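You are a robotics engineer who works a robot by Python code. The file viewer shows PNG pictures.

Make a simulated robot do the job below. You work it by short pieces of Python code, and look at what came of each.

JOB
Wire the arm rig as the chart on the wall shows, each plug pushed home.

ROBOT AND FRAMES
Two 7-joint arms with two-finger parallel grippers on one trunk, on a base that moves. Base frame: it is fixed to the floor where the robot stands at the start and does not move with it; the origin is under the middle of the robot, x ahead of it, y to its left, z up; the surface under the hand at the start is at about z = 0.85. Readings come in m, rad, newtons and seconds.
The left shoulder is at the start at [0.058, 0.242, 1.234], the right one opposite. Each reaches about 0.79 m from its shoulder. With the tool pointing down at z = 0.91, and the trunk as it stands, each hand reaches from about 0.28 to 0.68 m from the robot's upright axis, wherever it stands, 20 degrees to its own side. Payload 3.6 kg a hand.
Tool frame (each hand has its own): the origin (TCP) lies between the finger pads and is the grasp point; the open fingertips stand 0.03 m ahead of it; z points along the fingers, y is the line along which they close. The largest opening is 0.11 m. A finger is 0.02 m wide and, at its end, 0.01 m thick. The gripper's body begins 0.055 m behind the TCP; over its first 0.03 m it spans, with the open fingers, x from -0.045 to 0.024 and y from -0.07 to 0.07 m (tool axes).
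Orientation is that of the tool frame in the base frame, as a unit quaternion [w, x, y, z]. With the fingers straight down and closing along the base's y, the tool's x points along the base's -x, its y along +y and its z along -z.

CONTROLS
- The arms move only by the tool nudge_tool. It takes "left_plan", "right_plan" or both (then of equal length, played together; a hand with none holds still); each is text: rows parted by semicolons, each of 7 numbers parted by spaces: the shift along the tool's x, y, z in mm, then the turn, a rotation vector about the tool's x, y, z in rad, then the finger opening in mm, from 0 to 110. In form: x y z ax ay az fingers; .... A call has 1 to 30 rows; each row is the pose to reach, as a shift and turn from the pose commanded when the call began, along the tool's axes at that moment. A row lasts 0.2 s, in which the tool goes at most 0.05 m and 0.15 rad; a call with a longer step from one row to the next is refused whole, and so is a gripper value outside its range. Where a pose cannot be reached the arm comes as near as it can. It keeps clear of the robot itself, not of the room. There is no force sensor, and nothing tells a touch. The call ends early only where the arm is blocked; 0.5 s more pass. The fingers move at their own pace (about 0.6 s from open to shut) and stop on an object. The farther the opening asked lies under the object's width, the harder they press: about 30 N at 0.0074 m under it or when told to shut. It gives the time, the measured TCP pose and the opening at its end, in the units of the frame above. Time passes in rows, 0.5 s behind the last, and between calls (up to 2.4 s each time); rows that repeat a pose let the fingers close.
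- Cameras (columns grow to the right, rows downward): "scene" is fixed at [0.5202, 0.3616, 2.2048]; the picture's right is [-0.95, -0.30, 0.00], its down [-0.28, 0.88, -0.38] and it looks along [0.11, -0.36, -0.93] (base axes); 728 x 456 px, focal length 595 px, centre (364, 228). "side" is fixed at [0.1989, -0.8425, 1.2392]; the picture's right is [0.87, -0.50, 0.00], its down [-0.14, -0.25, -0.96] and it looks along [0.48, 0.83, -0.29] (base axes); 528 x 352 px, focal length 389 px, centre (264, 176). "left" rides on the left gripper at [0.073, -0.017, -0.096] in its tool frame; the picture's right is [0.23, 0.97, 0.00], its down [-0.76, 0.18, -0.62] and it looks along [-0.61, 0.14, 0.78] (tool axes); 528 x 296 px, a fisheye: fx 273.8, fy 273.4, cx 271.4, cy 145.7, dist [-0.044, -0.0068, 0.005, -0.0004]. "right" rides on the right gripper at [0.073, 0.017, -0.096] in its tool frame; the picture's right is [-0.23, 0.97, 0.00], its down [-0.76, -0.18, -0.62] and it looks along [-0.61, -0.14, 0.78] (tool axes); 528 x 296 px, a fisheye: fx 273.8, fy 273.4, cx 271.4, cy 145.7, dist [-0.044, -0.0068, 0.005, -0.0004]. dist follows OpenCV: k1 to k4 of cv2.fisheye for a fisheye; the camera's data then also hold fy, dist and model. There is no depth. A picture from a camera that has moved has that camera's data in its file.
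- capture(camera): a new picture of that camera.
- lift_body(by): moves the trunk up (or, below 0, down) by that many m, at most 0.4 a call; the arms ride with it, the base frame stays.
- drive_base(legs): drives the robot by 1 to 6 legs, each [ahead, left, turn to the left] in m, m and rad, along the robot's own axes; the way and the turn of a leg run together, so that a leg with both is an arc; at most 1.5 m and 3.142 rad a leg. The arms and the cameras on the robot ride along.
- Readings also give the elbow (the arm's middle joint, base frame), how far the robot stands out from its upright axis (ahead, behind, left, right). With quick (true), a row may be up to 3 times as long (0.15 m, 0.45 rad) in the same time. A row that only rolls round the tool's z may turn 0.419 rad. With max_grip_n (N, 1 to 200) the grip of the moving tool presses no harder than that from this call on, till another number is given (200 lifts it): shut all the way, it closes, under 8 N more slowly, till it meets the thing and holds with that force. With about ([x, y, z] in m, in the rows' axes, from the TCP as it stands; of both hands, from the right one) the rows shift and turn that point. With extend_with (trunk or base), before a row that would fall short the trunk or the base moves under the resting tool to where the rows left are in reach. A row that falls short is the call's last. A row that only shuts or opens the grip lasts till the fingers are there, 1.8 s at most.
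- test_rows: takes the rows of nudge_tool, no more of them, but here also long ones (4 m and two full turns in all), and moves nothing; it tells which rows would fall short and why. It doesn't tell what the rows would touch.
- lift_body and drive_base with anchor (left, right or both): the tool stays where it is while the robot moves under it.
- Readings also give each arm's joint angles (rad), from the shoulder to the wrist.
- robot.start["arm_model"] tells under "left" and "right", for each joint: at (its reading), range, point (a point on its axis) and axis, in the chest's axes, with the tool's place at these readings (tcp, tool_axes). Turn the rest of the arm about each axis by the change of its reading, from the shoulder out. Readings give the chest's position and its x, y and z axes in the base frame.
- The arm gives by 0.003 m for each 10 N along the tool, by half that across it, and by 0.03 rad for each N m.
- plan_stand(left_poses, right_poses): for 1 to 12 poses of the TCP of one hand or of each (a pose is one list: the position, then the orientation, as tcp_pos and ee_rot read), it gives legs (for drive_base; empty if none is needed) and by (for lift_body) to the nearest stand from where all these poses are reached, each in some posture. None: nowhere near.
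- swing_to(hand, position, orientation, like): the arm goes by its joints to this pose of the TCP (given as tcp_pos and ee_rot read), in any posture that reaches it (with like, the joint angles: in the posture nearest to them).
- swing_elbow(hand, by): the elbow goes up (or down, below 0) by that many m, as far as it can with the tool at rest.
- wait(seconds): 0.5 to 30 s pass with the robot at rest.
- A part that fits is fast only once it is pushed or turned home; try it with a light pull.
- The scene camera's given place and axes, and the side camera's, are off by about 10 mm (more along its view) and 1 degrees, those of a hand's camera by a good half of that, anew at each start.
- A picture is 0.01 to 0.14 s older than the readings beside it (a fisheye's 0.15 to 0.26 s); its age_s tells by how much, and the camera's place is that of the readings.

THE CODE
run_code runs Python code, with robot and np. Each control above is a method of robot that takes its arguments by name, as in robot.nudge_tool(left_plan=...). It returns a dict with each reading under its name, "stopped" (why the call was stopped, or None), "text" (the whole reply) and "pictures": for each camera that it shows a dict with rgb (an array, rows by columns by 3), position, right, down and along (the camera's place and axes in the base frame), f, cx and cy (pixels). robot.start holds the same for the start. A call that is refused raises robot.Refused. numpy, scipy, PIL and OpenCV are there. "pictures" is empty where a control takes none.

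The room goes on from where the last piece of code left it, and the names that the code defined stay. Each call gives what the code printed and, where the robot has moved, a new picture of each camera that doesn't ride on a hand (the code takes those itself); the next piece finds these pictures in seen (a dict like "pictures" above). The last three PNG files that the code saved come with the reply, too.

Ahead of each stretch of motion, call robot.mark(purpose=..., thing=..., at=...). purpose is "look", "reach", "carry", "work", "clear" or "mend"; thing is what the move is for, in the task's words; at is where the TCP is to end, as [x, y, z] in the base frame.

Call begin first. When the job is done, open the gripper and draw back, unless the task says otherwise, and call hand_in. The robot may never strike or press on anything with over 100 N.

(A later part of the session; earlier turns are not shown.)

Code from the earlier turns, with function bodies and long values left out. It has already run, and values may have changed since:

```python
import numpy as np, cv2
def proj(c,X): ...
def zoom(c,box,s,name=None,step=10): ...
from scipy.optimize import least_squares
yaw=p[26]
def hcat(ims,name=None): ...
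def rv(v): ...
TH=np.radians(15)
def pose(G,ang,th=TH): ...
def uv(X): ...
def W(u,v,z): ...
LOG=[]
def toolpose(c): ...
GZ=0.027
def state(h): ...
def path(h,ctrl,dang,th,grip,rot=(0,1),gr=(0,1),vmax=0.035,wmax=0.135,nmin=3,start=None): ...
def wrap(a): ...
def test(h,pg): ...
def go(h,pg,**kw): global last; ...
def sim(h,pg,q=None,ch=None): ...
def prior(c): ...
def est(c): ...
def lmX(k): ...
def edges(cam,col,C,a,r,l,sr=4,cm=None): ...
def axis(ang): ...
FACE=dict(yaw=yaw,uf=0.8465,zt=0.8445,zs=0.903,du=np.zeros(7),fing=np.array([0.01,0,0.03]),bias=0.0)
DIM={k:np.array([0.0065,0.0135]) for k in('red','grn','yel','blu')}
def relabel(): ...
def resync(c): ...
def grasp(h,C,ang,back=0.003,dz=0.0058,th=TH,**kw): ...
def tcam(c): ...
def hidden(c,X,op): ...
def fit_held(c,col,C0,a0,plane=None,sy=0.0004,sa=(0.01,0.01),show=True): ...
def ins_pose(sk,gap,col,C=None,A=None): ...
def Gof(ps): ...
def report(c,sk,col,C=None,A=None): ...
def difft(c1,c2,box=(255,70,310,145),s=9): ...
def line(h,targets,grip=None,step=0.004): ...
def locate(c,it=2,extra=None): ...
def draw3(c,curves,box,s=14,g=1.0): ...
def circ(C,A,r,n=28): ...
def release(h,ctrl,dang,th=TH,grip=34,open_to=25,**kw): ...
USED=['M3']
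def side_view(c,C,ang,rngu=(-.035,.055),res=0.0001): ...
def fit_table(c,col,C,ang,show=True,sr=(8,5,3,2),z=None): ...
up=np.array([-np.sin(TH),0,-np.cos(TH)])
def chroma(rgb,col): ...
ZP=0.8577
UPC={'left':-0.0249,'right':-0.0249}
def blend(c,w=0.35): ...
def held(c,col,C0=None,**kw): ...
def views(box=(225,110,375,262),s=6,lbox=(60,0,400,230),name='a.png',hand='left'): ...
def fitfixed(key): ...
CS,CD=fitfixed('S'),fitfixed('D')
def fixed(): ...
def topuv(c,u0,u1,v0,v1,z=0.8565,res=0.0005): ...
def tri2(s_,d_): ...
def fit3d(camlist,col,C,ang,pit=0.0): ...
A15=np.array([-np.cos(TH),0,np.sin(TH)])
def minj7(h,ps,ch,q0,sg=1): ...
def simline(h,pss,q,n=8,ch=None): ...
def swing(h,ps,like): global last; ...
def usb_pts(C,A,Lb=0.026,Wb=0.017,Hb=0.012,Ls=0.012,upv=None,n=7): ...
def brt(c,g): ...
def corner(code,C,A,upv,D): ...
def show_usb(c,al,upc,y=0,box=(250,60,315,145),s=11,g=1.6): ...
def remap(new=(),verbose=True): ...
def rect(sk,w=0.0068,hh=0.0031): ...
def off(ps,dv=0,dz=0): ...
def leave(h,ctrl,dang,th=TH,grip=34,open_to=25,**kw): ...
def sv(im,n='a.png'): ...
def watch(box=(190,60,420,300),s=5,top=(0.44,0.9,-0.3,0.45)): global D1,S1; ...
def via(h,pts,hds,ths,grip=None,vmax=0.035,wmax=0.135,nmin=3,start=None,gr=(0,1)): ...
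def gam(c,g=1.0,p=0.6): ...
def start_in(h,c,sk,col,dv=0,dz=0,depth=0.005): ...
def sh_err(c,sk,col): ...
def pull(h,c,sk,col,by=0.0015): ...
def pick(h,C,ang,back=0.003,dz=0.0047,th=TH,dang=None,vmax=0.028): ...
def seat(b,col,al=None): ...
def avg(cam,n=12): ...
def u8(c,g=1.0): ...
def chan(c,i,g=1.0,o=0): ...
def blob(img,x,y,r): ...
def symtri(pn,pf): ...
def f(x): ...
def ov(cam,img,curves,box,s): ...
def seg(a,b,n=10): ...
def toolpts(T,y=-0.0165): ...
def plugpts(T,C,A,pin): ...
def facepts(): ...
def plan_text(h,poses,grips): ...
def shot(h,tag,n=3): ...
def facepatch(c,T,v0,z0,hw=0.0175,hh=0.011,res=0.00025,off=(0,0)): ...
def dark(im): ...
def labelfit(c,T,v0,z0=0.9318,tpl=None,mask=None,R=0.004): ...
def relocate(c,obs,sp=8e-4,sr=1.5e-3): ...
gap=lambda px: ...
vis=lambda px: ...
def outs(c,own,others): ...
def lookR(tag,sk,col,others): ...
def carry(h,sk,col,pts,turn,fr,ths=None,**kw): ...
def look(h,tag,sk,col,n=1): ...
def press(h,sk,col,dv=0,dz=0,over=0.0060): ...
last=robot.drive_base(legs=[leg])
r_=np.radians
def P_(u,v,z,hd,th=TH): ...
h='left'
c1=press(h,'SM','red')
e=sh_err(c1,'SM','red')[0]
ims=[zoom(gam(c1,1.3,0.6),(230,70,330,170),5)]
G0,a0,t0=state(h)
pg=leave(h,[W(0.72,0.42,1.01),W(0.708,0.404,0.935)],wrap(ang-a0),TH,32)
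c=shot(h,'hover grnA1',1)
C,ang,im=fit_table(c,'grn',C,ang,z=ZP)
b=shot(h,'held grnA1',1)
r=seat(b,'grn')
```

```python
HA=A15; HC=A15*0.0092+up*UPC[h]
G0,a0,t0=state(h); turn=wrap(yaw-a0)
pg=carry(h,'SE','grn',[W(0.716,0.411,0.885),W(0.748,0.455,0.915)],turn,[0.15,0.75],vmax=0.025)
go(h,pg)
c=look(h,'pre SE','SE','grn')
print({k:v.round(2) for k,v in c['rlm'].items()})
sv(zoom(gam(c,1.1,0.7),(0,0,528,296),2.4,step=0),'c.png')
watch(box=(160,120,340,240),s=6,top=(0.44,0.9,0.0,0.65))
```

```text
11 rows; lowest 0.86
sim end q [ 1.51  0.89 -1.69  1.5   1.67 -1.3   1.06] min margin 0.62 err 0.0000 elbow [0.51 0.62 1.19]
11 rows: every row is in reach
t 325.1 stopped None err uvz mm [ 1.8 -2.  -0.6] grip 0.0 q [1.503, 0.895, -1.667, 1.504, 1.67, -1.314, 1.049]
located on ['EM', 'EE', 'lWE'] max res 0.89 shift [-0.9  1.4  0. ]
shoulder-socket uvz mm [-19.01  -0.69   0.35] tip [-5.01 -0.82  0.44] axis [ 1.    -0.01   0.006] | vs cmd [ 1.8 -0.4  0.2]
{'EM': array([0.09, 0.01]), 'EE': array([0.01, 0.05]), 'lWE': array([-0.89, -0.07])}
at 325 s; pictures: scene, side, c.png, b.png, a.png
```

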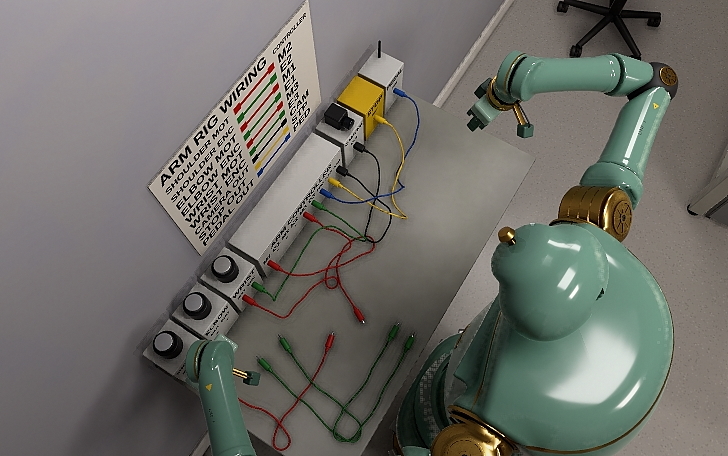

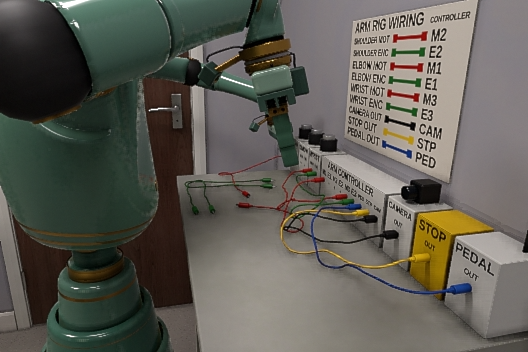

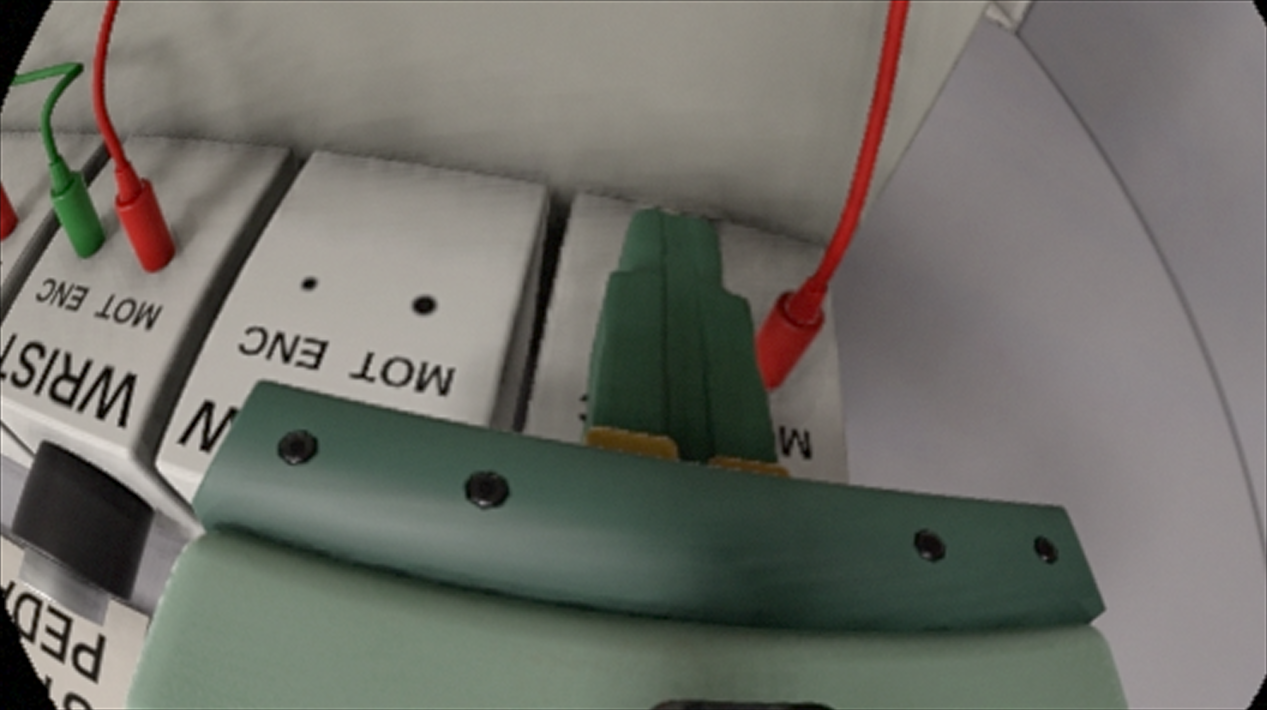

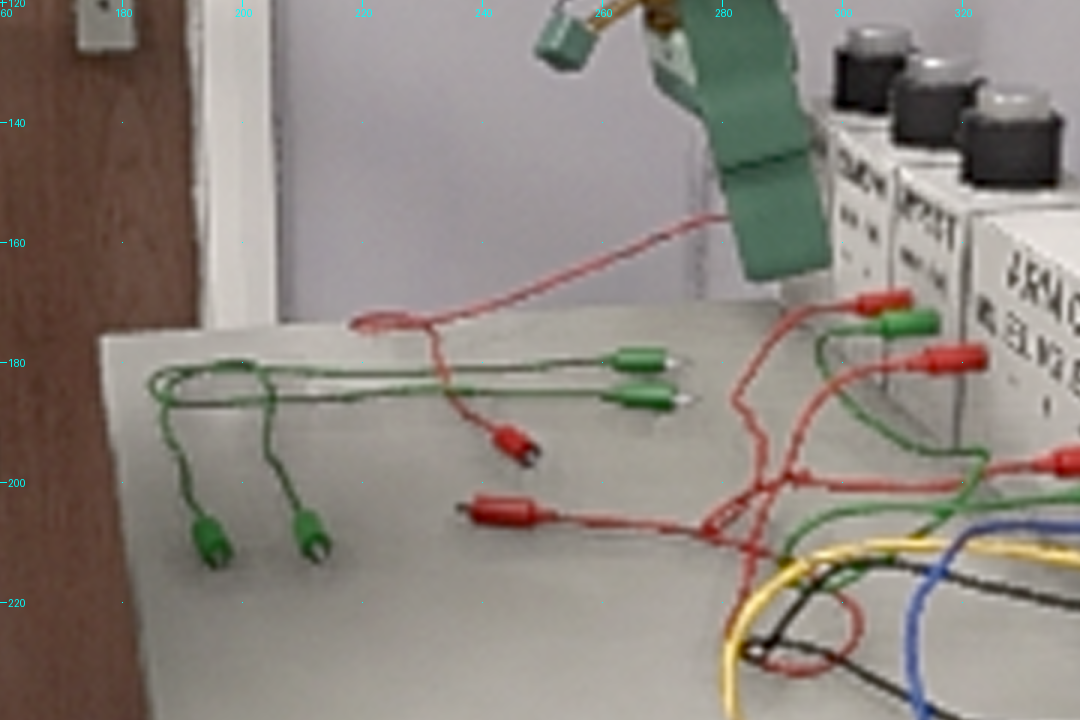

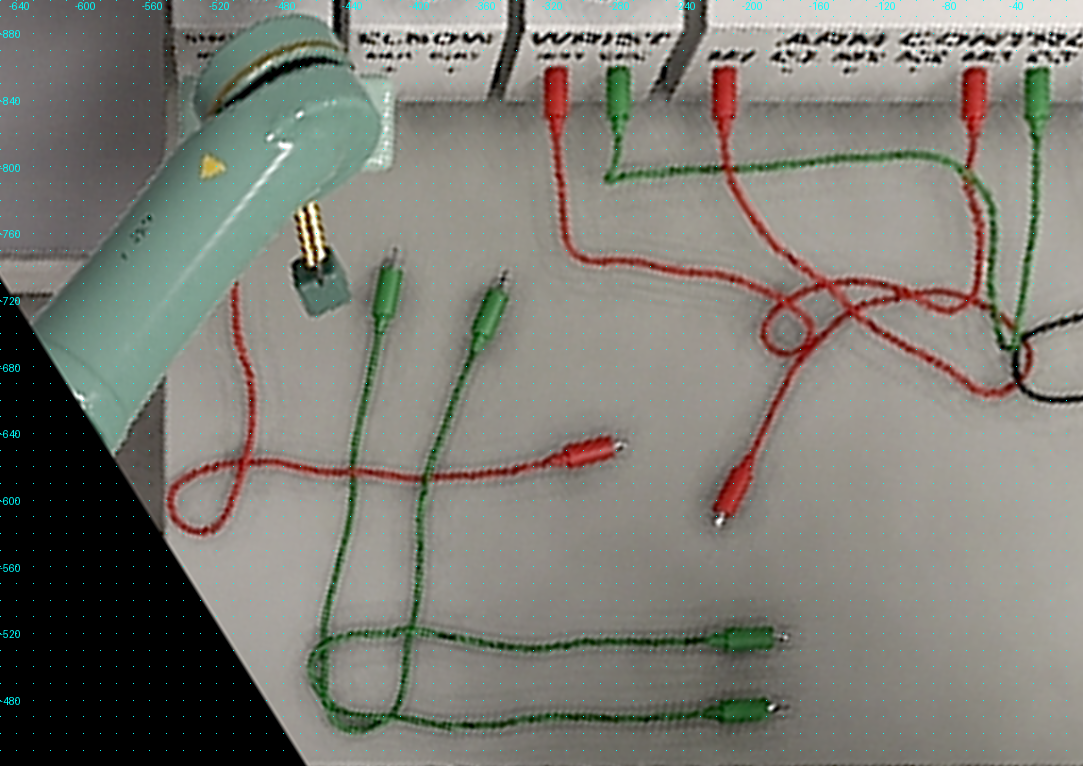

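```python
for b_ in LOG:
    if b_['hand']=='left' and (b_['tag'].startswith('held') or b_['tag'].startswith('grip')):
        p0,R0=prior(b_); G=p0+GZ*R0[:,2]; Gm=b_['tcp']+GZ*b_['Rt'][:,2]; p1,R1=toolpose(b_)
        print(b_['i'],b_['tag'],'G prior',uv(G).round(4),'z read %.4f'%Gm[2],'z fk %.4f'%(p1+GZ*R1[:,2])[2],'tilt %.1f'%np.degrees(np.arccos(-R0[2,2])),'roll %.2f'%np.degrees(R0[2,1]),'grip',b_['grip'])
print(last['text'])
bb=[b_ for b_ in LOG if b_['hand']=='left' and (b_['tag'].startswith('held') or b_['tag'].startswith('grip'))]
sv(hcat([zoom(gam(b_,1.8,0.55),(240,65,320,150),4) for b_ in bb[-4:]]),'a.png')
```

```text
33 grip k2 G prior [0.7065 0.2266 0.8559] z read 0.8564 z fk 0.8553 tilt 20.4 roll 0.00 grip 0.0157
40 grip g1 G prior [0.5481 0.0916 0.855 ] z read 0.8545 z fk 0.8555 tilt 15.1 roll -0.18 grip 0.0128
48 grip g2 G prior [0.5164 0.0056 0.8565] z read 0.8569 z fk 0.8561 tilt 14.8 roll -0.22 grip 0.0128
55 grip RC1 G prior [ 0.6901 -0.0866  0.8556] z read 0.8555 z fk 0.8556 tilt 15.1 roll -0.00 grip 0.0126
97 held redA2 G prior [0.5868 0.3028 0.856 ] z read 0.8556 z fk 0.8563 tilt 15.1 roll 0.14 grip 0.0128
104 held grnA1 G prior [0.711  0.4037 0.8552] z read 0.8552 z fk 0.8552 tilt 15.4 roll 0.12 grip 0.0124
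t: 325.1
left_tcp_pos: [0.8952, 0.2542, 0.9342]
left_ee_rot: [0.132, 0.135, 0.982, -0.019]
left_grip_width: 0.0
left_joint angles: [1.503, 0.895, -1.667, 1.504, 1.67, -1.314, 1.049]
left_elbow: [0.6481, 0.4699, 1.1915]
right_tcp_pos: [0.4918, -0.3789, 1.1255]
right_ee_rot: [0.124, 0.259, 0.957, -0.031]
right_grip_width: 0.0335
right_joint angles: [2.487, 1.611, -2.051, 2.356, 2.269, -2.077, 1.705]
right_elbow: [0.1937, -0.4658, 1.2316]
left joints allow a turn about the tool's z of: [4.014, -1.92]
trunk travel left (down, up): [-0.346, 0.417]
robot x, y, heading: [0.2645, 0.0868, -0.266]
stands out: [0.594, 0.316, 0.534, 0.621]
chest position: [0.302, 0.0789, 1.2354]
chest axes: [[0.9593, -0.2605, -0.109], [0.262, 0.9651, 0.0], [0.1051, -0.0286, 0.994]]
at 325 s; pictures: a.png
```

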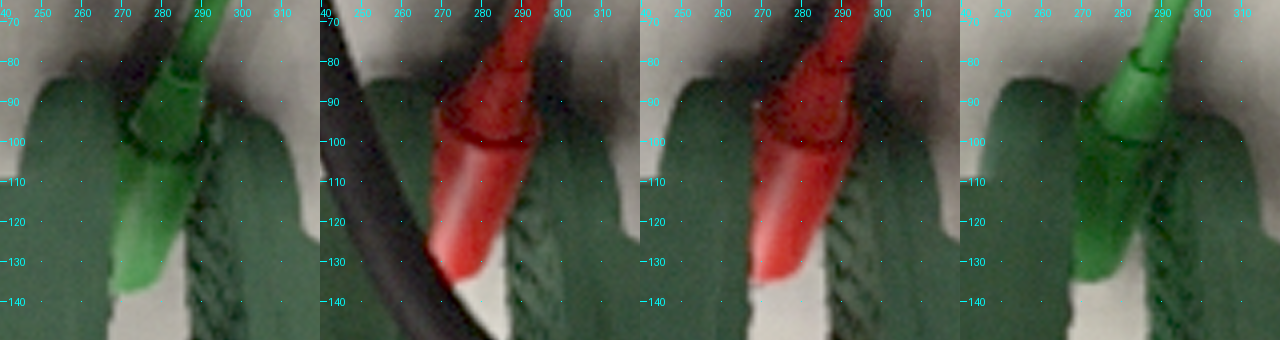

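```python
C=W(0.7255,0.4185,ZP); ang=yaw+r_(-11)
resync(c)
G0,a0,t0=state(h)
pg=path(h,[W(0.765,0.465,0.935),W(0.73,0.425,0.945),W(0.722,0.419,0.925)],wrap(ang-a0),TH,32,gr=(0.2,0.9),vmax=0.028)
robot.mark(purpose='mend',thing='green plug that slipped out',at=[float(x) for x in pose(C,ang)[0]])
go(h,pg)
last=robot.wait(seconds=0.5)
c=shot(h,'hover grnA1 b',1)
C,ang,im=fit_table(c,'grn',C,ang,z=ZP)
sv(im,'a.png'); sv(zoom(gam(c,1.2,0.7),(0,0,528,296),2.4,step=0),'b.png')
```

```text
t 326.7 stopped None err uvz mm [-0.5 -1.   1. ] grip 0.0325 q [1.555, 0.998, -1.726, 1.937, 1.606, -1.382, 1.229]
located on ['E1', 'lE1', 'M2', 'lM2', 'E2', 't5', 't6'] max res 0.20 shift [-0.1 -0.   0. ]
plug uv [0.7236 0.4173 0.8577] heading -11.5 moved [-1.9 -1.2  0. ] n 37 rms 0.40
at 327 s; pictures: scene, side, a.png, b.png
```

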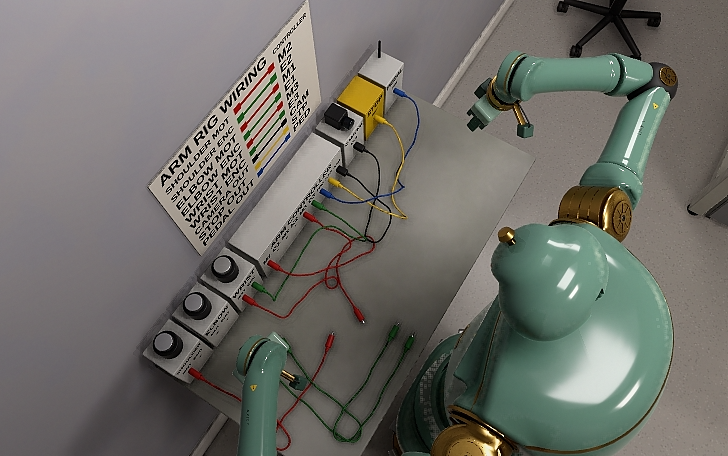

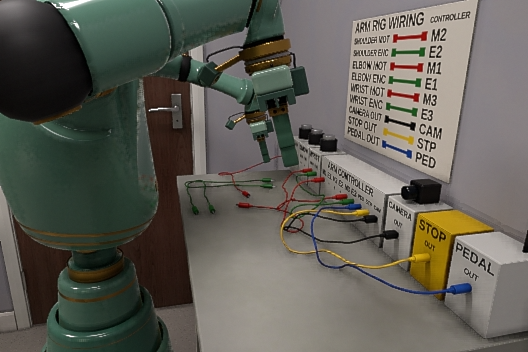

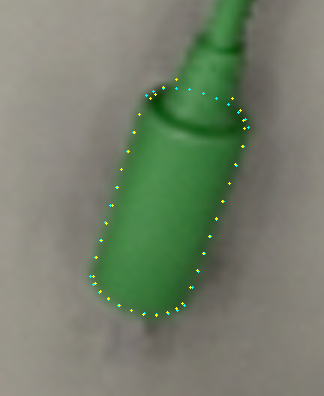

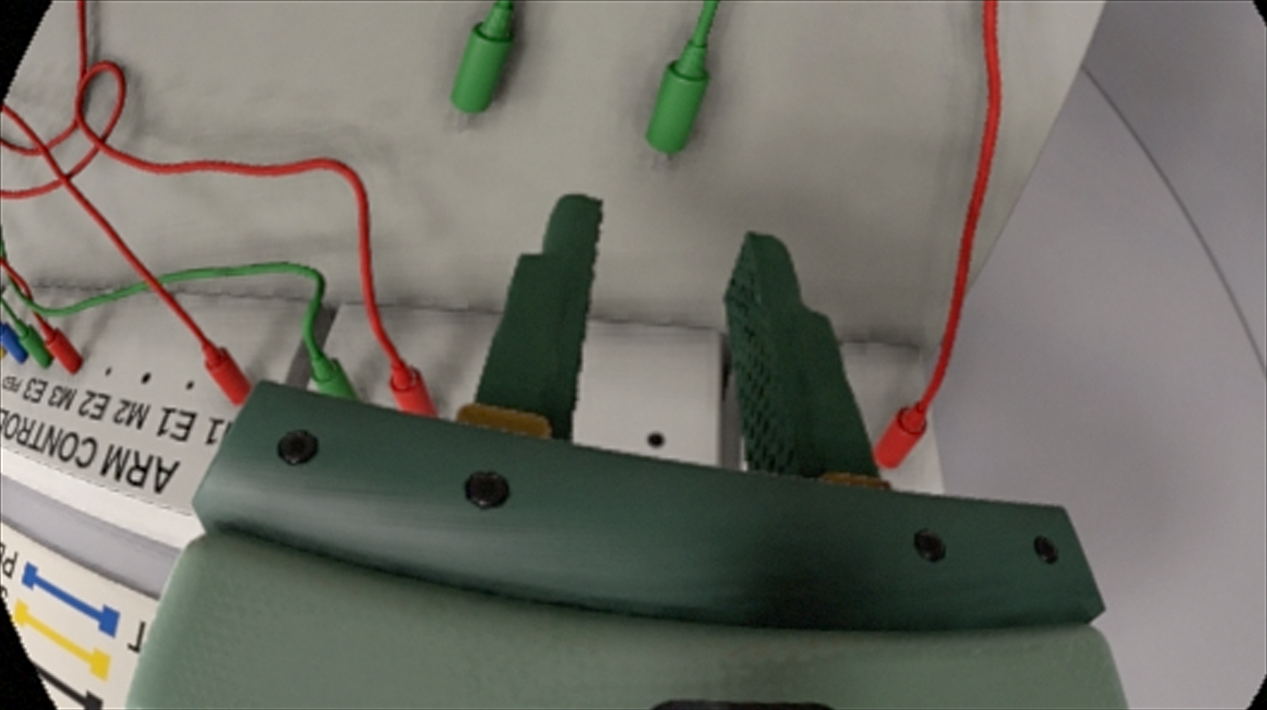

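```python
blend(c); resync(c)
pick(h,C,ang,dz=0.0040,back=0.0018)
b=shot(h,'held grnA1 b',1)
r=seat(b,'grn')
p0,R0=prior(b); print(uv(p0+GZ*R0[:,2]).round(4),b['grip'])
bb=[b_ for b_ in LOG if b_['hand']=='left' and (b_['tag'].startswith('held') or b_['tag'].startswith('grip'))]
sv(hcat([zoom(gam(b_,1.8,0.55),(240,65,320,150),5) for b_ in bb[-3:]]),'a.png')
```

```text
shift [ -0.2  -0.5 -71.5] turn -0.8
t 329.1 stopped None err uvz mm [-0.7 -2.   2. ] grip 0.0123 q [1.398, 0.944, -1.747, 1.836, 1.424, -1.234, 1.183]
located on ['lE1', 'M2', 'lM2', 'E2', 't5', 't6'] max res 0.16 shift [-0.4  0.   0.3]
0.008 held C [-3.09  0.53 26.58] yaw/pitch [ 0.001 -0.011] n 11 rms 0.35 along 9.86 
0.0105 held C [-4.12  0.44 26.86] yaw/pitch [-0.001 -0.008] n 12 rms 0.38 along 10.93 
0.013 held C [-3.04  0.52 26.57] yaw/pitch [ 0.001 -0.011] n 10 rms 0.37 along 9.81 
[0.7216 0.4161 0.8558] 0.0123
at 329 s; pictures: scene, side, a.png
```

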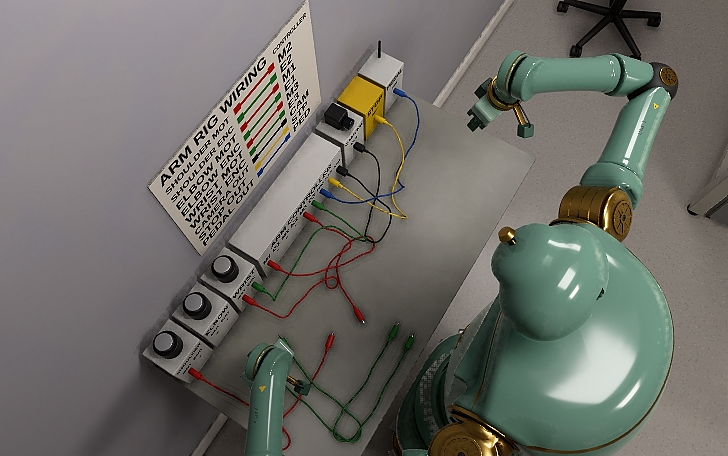

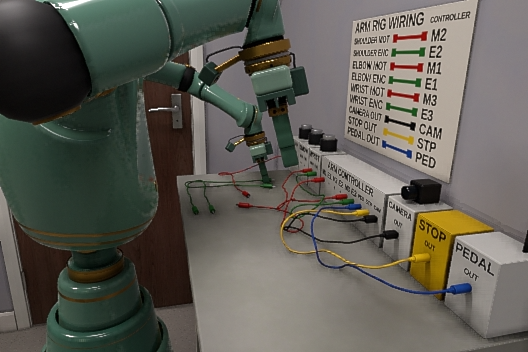

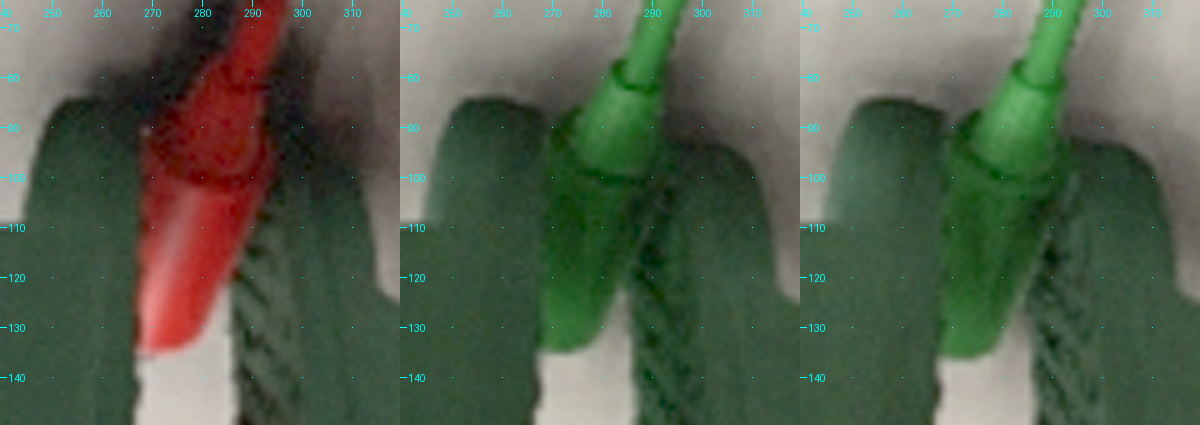

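```python
b2_=shot(h,'held grnA1 c',1)
cH=[b_ for b_ in LOG if b_['tag']=='hover grnA1 b'][0]; cH1=[b_ for b_ in LOG if b_['tag']=='hover grnA1'][0]; bH1=[b_ for b_ in LOG if b_['tag']=='held grnA1'][0]
CA2=W(0.7094,0.355,ZP); aA2=yaw+r_(-22.7)
for cc in [cH1,bH1,cH,b2_]:
    print(cc['tag']); 
    try: fit_table(cc,'grn',CA2,aA2,z=ZP)
    except Exception as e: print(e)
r=robot.test_rows(left_plan='0 0 0 0 0 0 0'); print(r['text'])
sv(zoom(gam(b2_,1.6,0.55),(150,20,380,200),5.5),'a.png')
D=avg('side',16); sv(zoom(gam(D,1.3,0.7),(235,150,290,200),16,step=5),'b.png')
```

```text
located on ['lE1', 'M2', 'lM2', 'E2', 't5', 't6'] max res 0.16 shift [-0.4  0.   0.3]
hover grnA1
plug uv [0.7087 0.3565 0.8577] heading -22.3 moved [-0.7  1.5  0. ] n 37 rms 0.38
held grnA1
plug uv [0.7097 0.3559 0.8577] heading -22.5 moved [0.3 0.9 0. ] n 35 rms 0.28
hover grnA1 b
plug uv [0.7111 0.3566 0.8577] heading -23.1 moved [1.7 1.6 0. ] n 36 rms 0.32
held grnA1 c
plug uv [0.711  0.356  0.8577] heading -23.3 moved [1.6 1.  0. ] n 36 rms 0.38
every row is in reach
at 329 s; pictures: scene, side, a.png, b.png
```

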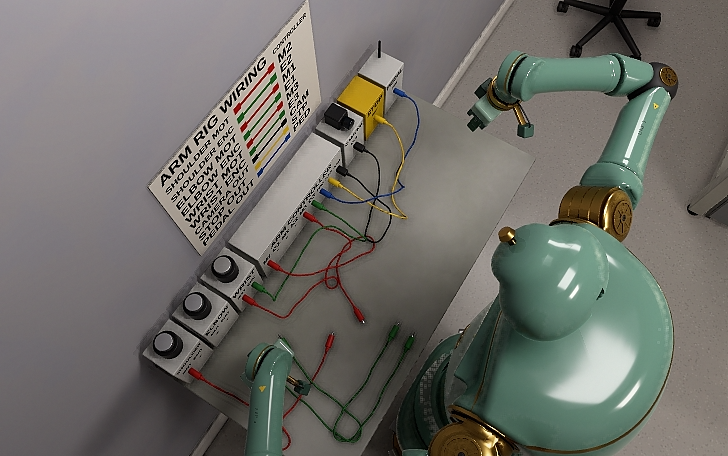

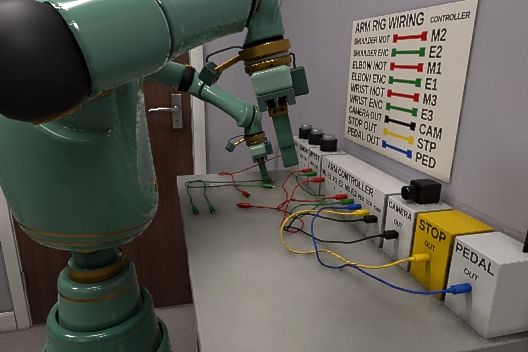

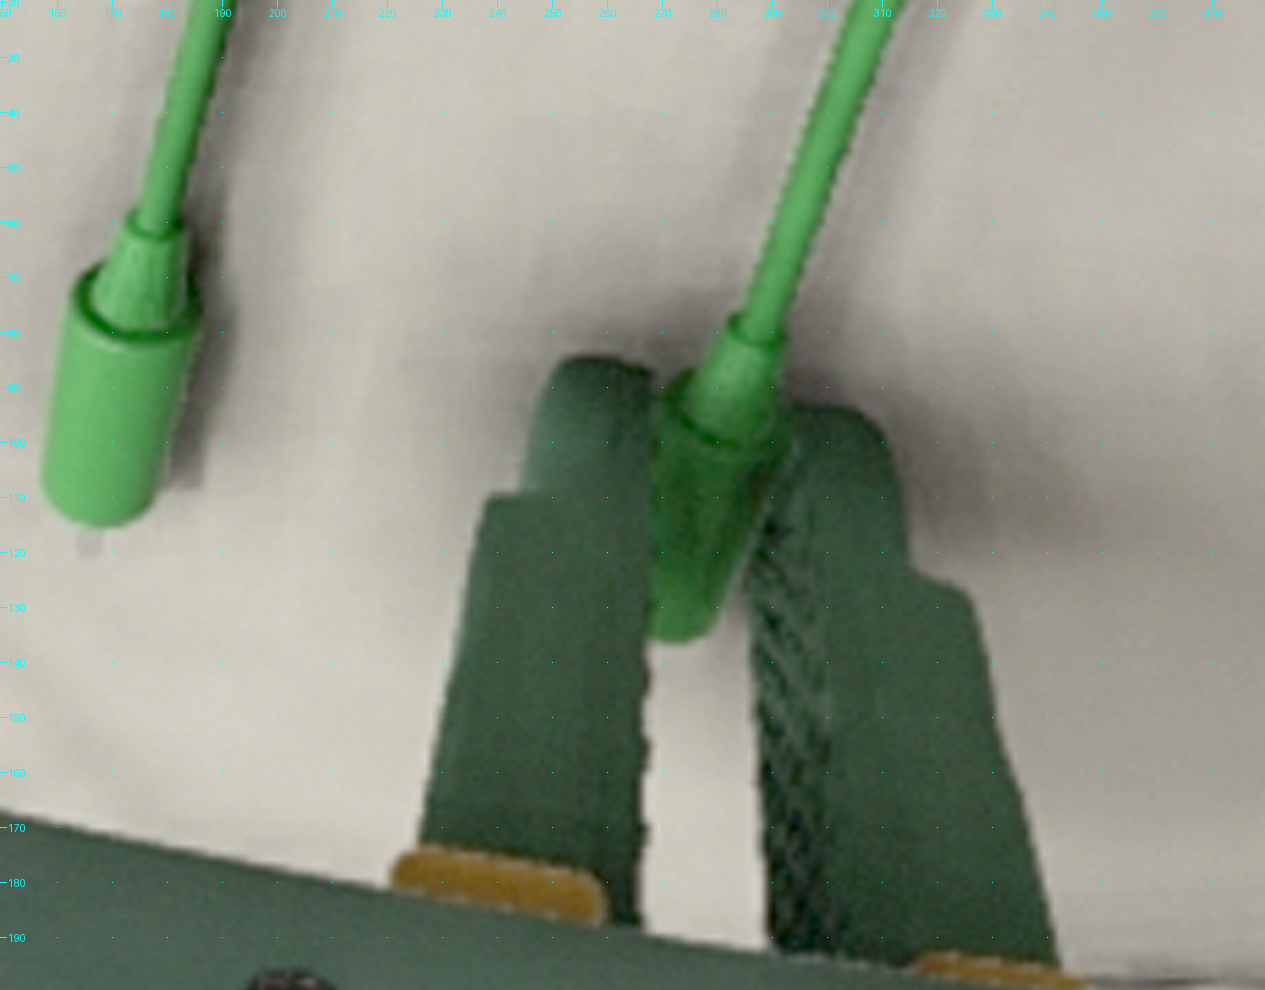

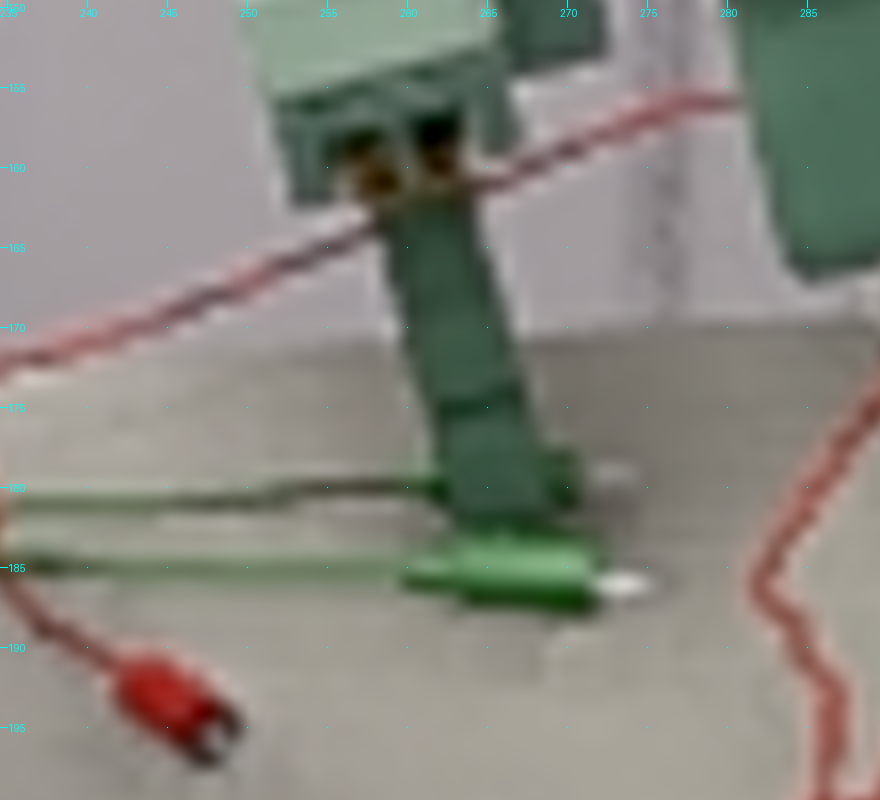

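```python
def fit_size(c,col,C,ang,z=ZP,free_pitch=False):
    cam=est(c); r,l=DIM[col]; x=np.array([C[0],C[1],ang,r,l])
    for s_ in (5,3,2,2):
        e=edges(cam,col,np.array([x[0],x[1],z]),axis(x[2]),x[3],x[4],sr=s_); a_=x[2]
        def f(x): return (((proj(cam,np.array([x[0],x[1],z])+e['S'][:,None]*x[4]*axis(x[2])+x[3]*e['E']@rv([0,0,x[2]-a_]).T)-e['px'])*e['n']).sum(1)+FACE['bias'])/0.4
        s=least_squares(f,x,x_scale=[1e-3,1e-3,.05,1e-3,1e-3],loss='cauchy',f_scale=1.5); x=s.x
    print(c['tag'],col,uv(np.array([x[0],x[1],z])).round(4),'hdg %.1f'%np.degrees(wrap(x[2]-yaw)),'dia %.2f len %.2f'%(2e3*x[3],2e3*x[4]),'rms %.2f'%(np.std(s.fun)*.4))
fit_size(cH1,'grn',W(0.712,0.4047,ZP),yaw+r_(-19)); fit_size(cH1,'grn',CA2,aA2)
fit_size(cH,'grn',W(0.7236,0.4173,ZP),yaw+r_(-11.5)); fit_size(cH,'grn',CA2,aA2)
fit_size(b2_,'grn',CA2,aA2)
cR=[b_ for b_ in LOG if b_['tag']=='hover redA2'][0]
fit_size(cR,'red',W(0.5882,0.2998,ZP),yaw+r_(-80)); fit_size(cR,'red',W(0.6294,0.2956,ZP),yaw+r_(-73))
fit_size(cR,'grn',W(0.712,0.4047,ZP),yaw+r_(-19)); fit_size(cR,'grn',CA2,aA2)
fit_size(cR,'grn',W(0.5175,0.2005,ZP),yaw+r_(-85)); fit_size(cR,'grn',W(0.4743,0.2031,ZP),yaw+r_(-83))
print([(b_['tag'],b_['grip']) for b_ in LOG if b_['grip']<0.02 and b_['grip']>0.005])
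```

```text
hover grnA1 grn [0.7112 0.4046 0.8577] hdg -19.0 dia 13.00 len 27.01 rms 0.34
hover grnA1 grn [0.7088 0.3564 0.8577] hdg -22.4 dia 13.09 len 26.35 rms 0.36
hover grnA1 b grn [0.7234 0.4177 0.8577] hdg -11.5 dia 12.98 len 27.07 rms 0.36
hover grnA1 b grn [0.7109 0.3566 0.8577] hdg -23.1 dia 13.03 len 27.27 rms 0.29
held grnA1 c grn [0.7109 0.3561 0.8577] hdg -23.4 dia 12.91 len 27.51 rms 0.34
hover redA2 red [0.5881 0.3024 0.8577] hdg -80.0 dia 12.95 len 27.08 rms 0.24
hover redA2 red [0.6299 0.2986 0.8577] hdg -72.5 dia 12.86 len 27.06 rms 0.17
hover redA2 grn [0.7111 0.4055 0.8577] hdg -19.0 dia 13.00 len 27.16 rms 0.29
hover redA2 grn [0.7092 0.3582 0.8577] hdg -22.3 dia 12.79 len 26.87 rms 0.25
hover redA2 grn [0.5182 0.2043 0.8577] hdg -87.7 dia 12.38 len 27.09 rms 0.29
hover redA2 grn [0.4756 0.2069 0.8577] hdg -86.2 dia 12.82 len 27.19 rms 0.44
[('grasp redC2', 0.0126), ('pre M3', 0.0126), ('in4 M3', 0.0126), ('home M3', 0.0126), ('home2 M3', 0.0126), ('pull M3', 0.0126), ('grasp yel2', 0.0127), ('lifted', 0.0127), ('grasp redC1', 0.0125), ('watch', 0.0126), ('grasp k1', 0.0158), ('pre CAMERA', 0.0158), ('in CAMERA', 0.0158), ('home CAMERA', 0.0158), ('pull CAMERA', 0.0158), ('grip k2', 0.0157), ('pre CAM', 0.0158), ('in CAM', 0.0158), ('home CAM', 0.0158), ('pull CAM', 0.0158), ('grip g1', 0.0128), ('watch', 0.0128), ('watch', 0.0128), ('pre E3', 0.0129), ('in E3', 0.0128), ('home E3', 0.0128), ('pull E3', 0.0128), ('grip g2', 0.0128), ('pre WE', 0.0127), ('in WE', 0.0127), ('in2 WE', 0.0127), ('home WE', 0.0127), ('pull WE', 0.0127), ('grip RC1', 0.0126), ('pre WM', 0.0125), ('in WM', 0.0126), ('home WM', 0.0125), ('pull WM', 0.0125), ('yellow held', 0.0126), ('pre STOP', 0.0126), ('in STOP', 0.0126), ('in2 STOP', 0.0126), ('home STOP', 0.0126), ('pull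 STOP', 0.0126), ('grip b2', 0.0125), ('pre PEDAL', 0.0126), ('pre2 PEDAL', 0.0126), ('in PEDAL', 0.0125), ('home PEDAL', 0.0125), ('pull PEDAL', 0.0125), ('grip y1', 0.0125), ('pre STP', 0.0125), ('in STP', 0.0125), ('home STP', 0.0124), ('pull STP', 0.0124), ('grip b1', 0.0124), ('pre PED', 0.0124), ('in PED', 0.0124), ('home PED', 0.0124), ('pull PED', 0.0124), ('grip redB1', 0.0126), ('pre M1', 0.0126), ('in M1', 0.0126), ('in2 M1', 0.0126), ('home M1', 0.0126), ('pull M1', 0.0126), ('pull2 M1', 0.0126), ('held redA2', 0.0128), ('pre SM', 0.0127), ('pre SM b', 0.0127), ('in SM', 0.0127), ('home SM', 0.0127), ('pull SM', 0.0127), ('held grnA1', 0.0124), ('held grnA1 b', 0.0123), ('held grnA1 c', 0.0123)]
at 329 s; pictures: none, as the robot has not moved
```

```python
def gapm(c,rows=range(146,176)):
    g=c['rgb'].astype(float).mean(2); L=[];R_=[]
    for y in rows:
        p=g[y-1:y+2].mean(0); mid=np.median(p[273:281])
        lo=np.median(p[258:263]); t=(lo+mid)/2; x=276
        while p[x]>t and x>260: x-=1
        L.append(x+(t-p[x])/(p[x+1]-p[x]))
        lo=np.min(p[289:295]); t=(lo+mid)/2; x=277
        while p[x]>t and x<298: x+=1
        R_.append(x-(t-p[x])/(p[x-1]-p[x]))
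    return np.mean(L),np.mean(R_)
for b_ in LOG:
    if b_['hand']=='left' and b_['tag'] in('grip g1','grip g2','grip RC1','held redA2','held grnA1','held grnA1 b','held grnA1 c'):
        l,r=gapm(b_); print(b_['tag'],b_['grip'],round(l,2),round(r,2),round(r-l,2))
ims=[]
for b_ in LOG:
    if b_['hand']=='left' and b_['tag'] in('grip g1','grip g2','held grnA1','held grnA1 c'):
        ims.append(zoom(gam(b_,2.0,0.5),(255,65,305,145),7))
sv(hcat(ims),'a.png')
```

```text
grip g1 0.0128 267.1 287.1 20.0
grip g2 0.0128 266.73 287.53 20.81
code180:7: RuntimeWarning: divide by zero encountered in scalar divide
  L.append(x+(t-p[x])/(p[x+1]-p[x]))
code180:10: RuntimeWarning: divide by zero encountered in scalar divide
  R_.append(x-(t-p[x])/(p[x-1]-p[x]))
grip RC1 0.0126 inf -inf -inf
held redA2 0.0128 266.84 287.38 20.53
held grnA1 0.0124 266.95 287.3 20.35
held grnA1 b 0.0123 267.0 287.09 20.09
held grnA1 c 0.0123 266.99 287.09 20.09
at 329 s; pictures: a.png
```

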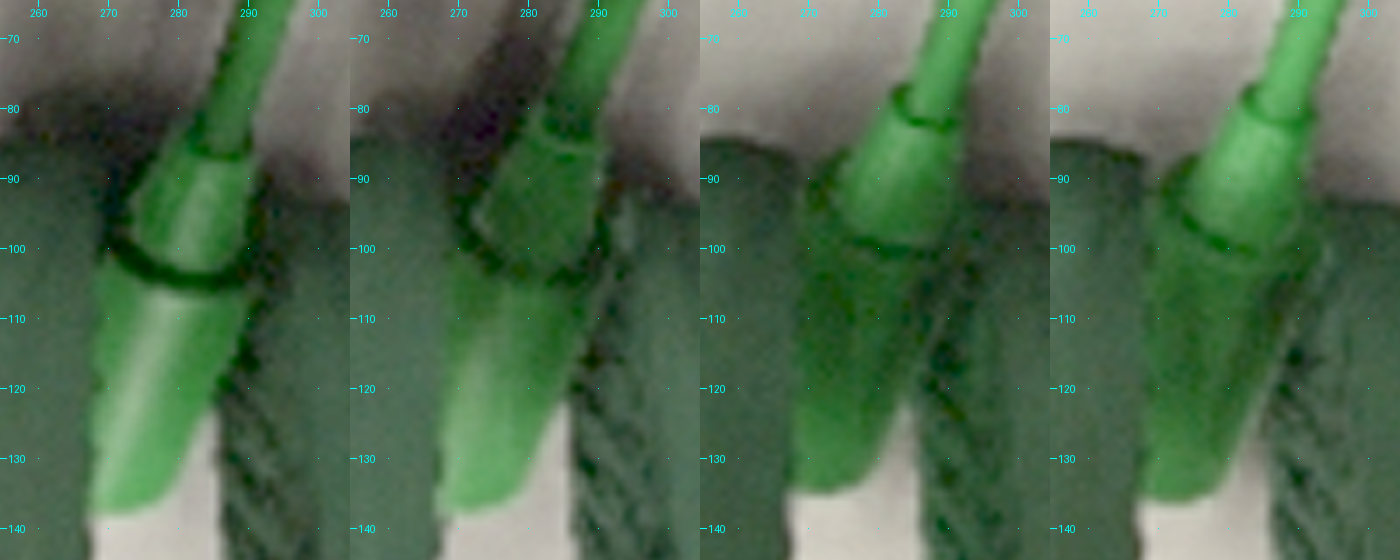

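```python
HA=A15; HC=A15*0.0097+up*UPC[h]
G0,a0,t0=state(h); turn=wrap(yaw-a0)
robot.mark(purpose='carry',thing='green plug to SHOULDER ENC',at=[float(x) for x in ins_pose('SE',0.021,'grn')[0]])
pg=via(h,[W(0.7225,0.418,0.872),W(0.733,0.434,0.895)],turn*np.array([0.05,0.35]),[TH,TH],vmax=0.016)
go(h,pg)
b=shot(h,'lift grnA1',1)
print(gapm(b))
sv(hcat([zoom(gam(x_,1.6,0.55),(255,65,305,145),7) for x_ in (b2_,b)]),'a.png')
D=avg('side',16); sv(zoom(gam(D,1.3,0.7),(235,140,290,195),16,step=5),'b.png')
```

```text
t 330.8 stopped None err uvz mm [-0.9 -0.8  0.8] grip 0.0123 q [1.496, 0.983, -1.745, 1.85, 1.536, -1.307, 1.218]
located on ['lM1', 'lE1', 'M2', 'lM2', 'E2', 't5', 't6'] max res 0.14 shift [-2.4 -1.6 -0.5]
(np.float64(267.026154460232), np.float64(281.892155787003))
at 331 s; pictures: scene, side, a.png, b.png
```

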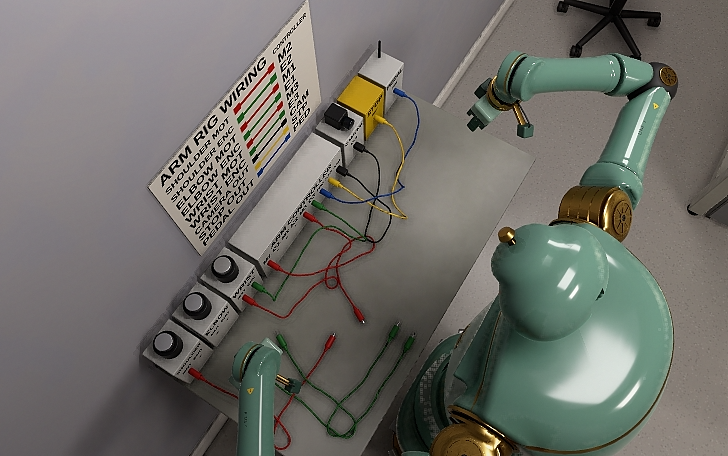

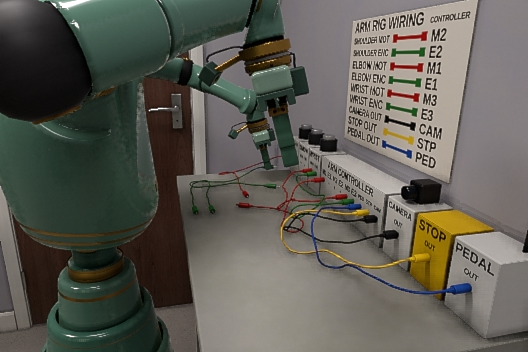

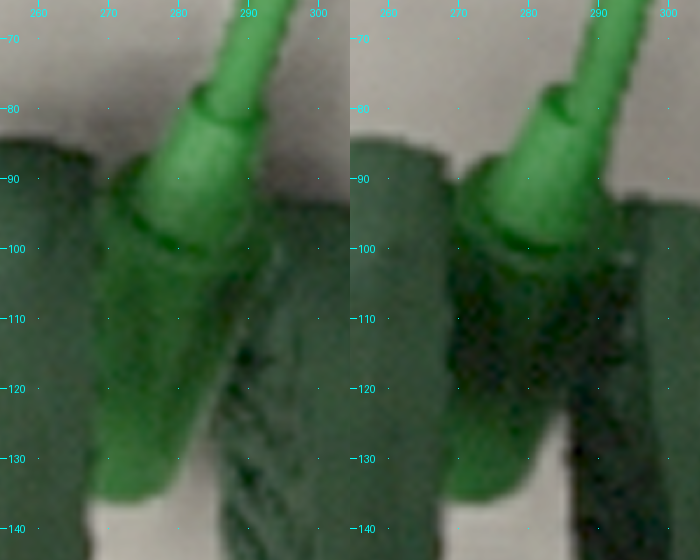

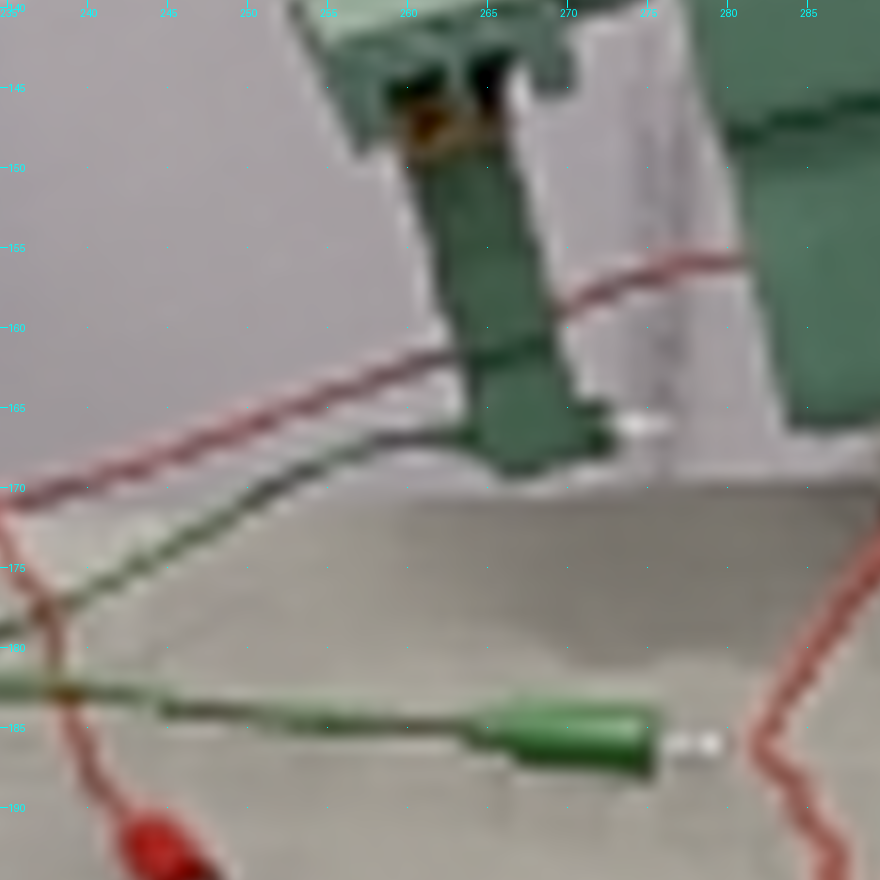

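```python
b=shot(h,'lift grnA1 b',1)
pp,Rr=b['T']
for s in (-0.0253,-0.0133,0.0133,0.0203,0.0273):
    X=pp+Rr@(HC+HA*s); print(s,proj(CD,X[None])[0].round(2))
Dm=avg('side',40); im=Dm['rgb']
# vertical centroid of pin (bright) and cone (dark) per column
g=im.mean(2)
for x in range(258,279):
    col=g[162:170,x]; bg=np.linspace(col[0],col[-1],len(col)); print(x,np.round(im[162:171,x,0]).astype(int))
r=seat(b,'grn')
sv(zoom(gam(Dm,1.3,0.7),(250,155,285,178),30,step=5),'b.png')
S1=avg('scene',4); sv(topuv(dict(S1,rgb=S1['rgb'].astype(np.uint8)),0.44,0.9,0.1,0.6,res=0.0005),'a.png')
```

```text
located on ['lM1', 'lE1', 'M2', 'lM2', 'E2', 't5', 't6'] max res 0.14 shift [-2.4 -1.6 -0.5]
-0.0253 [260.63 166.81]
-0.0133 [264.28 166.75]
0.0133 [272.34 166.61]
0.0203 [274.45 166.57]
0.0273 [276.56 166.54]
258 [115  64  83 109 108  49  75 102 100]
259 [106  57 116 108 111  39  92 102 100]
260 [ 71  65 112 107 111  42 110 102 101]
261 [ 50  81 108 105  86  35 109 103 102]
262 [ 44 115 110 107  71  32  92 101 101]
263 [ 39  87 113 112  58  24  75 103 101]
264 [ 15  22  29  38  27  14  52 102 103]
265 [ 10  24  36  36  32  30  31  80 103]
266 [11 27 32 31 29 30 30 36 87]
267 [17 27 30 29 29 30 31 28 89]
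268 [ 20  30  31  29  29  30  28  33 106]
269 [ 25  30  30  29  29  30  28  65 104]
270 [72 43 36 26 28 28 28 82 94]
271 [108 111  99  25  27  21  33 114  94]
272 [104 106  95  29  39  12  33 113  84]
273 [100 102 102  75  92  48  64 103  82]
274 [ 90  91  90  96 147  96  94  97  79]
275 [ 85  85  83  86 130  93  94  95  71]
276 [ 78  80  70  80 114  81  85  81  70]
277 [78 90 89 82 91 89 92 96 71]
278 [ 96  98  96  95  99  97  98 104  71]
0.008 held C [-3.04  0.35 26.56] yaw/pitch [ 0.007 -0.016] n 10 rms 0.31 along 9.82 
0.0105 held C [-3.06  0.36 26.57] yaw/pitch [ 0.007 -0.016] n 10 rms 0.30 along 9.83 
0.013 held C [-3.05  0.35 26.57] yaw/pitch [ 0.007 -0.016] n 10 rms 0.31 along 9.82
at 331 s; pictures: b.png, a.png
```

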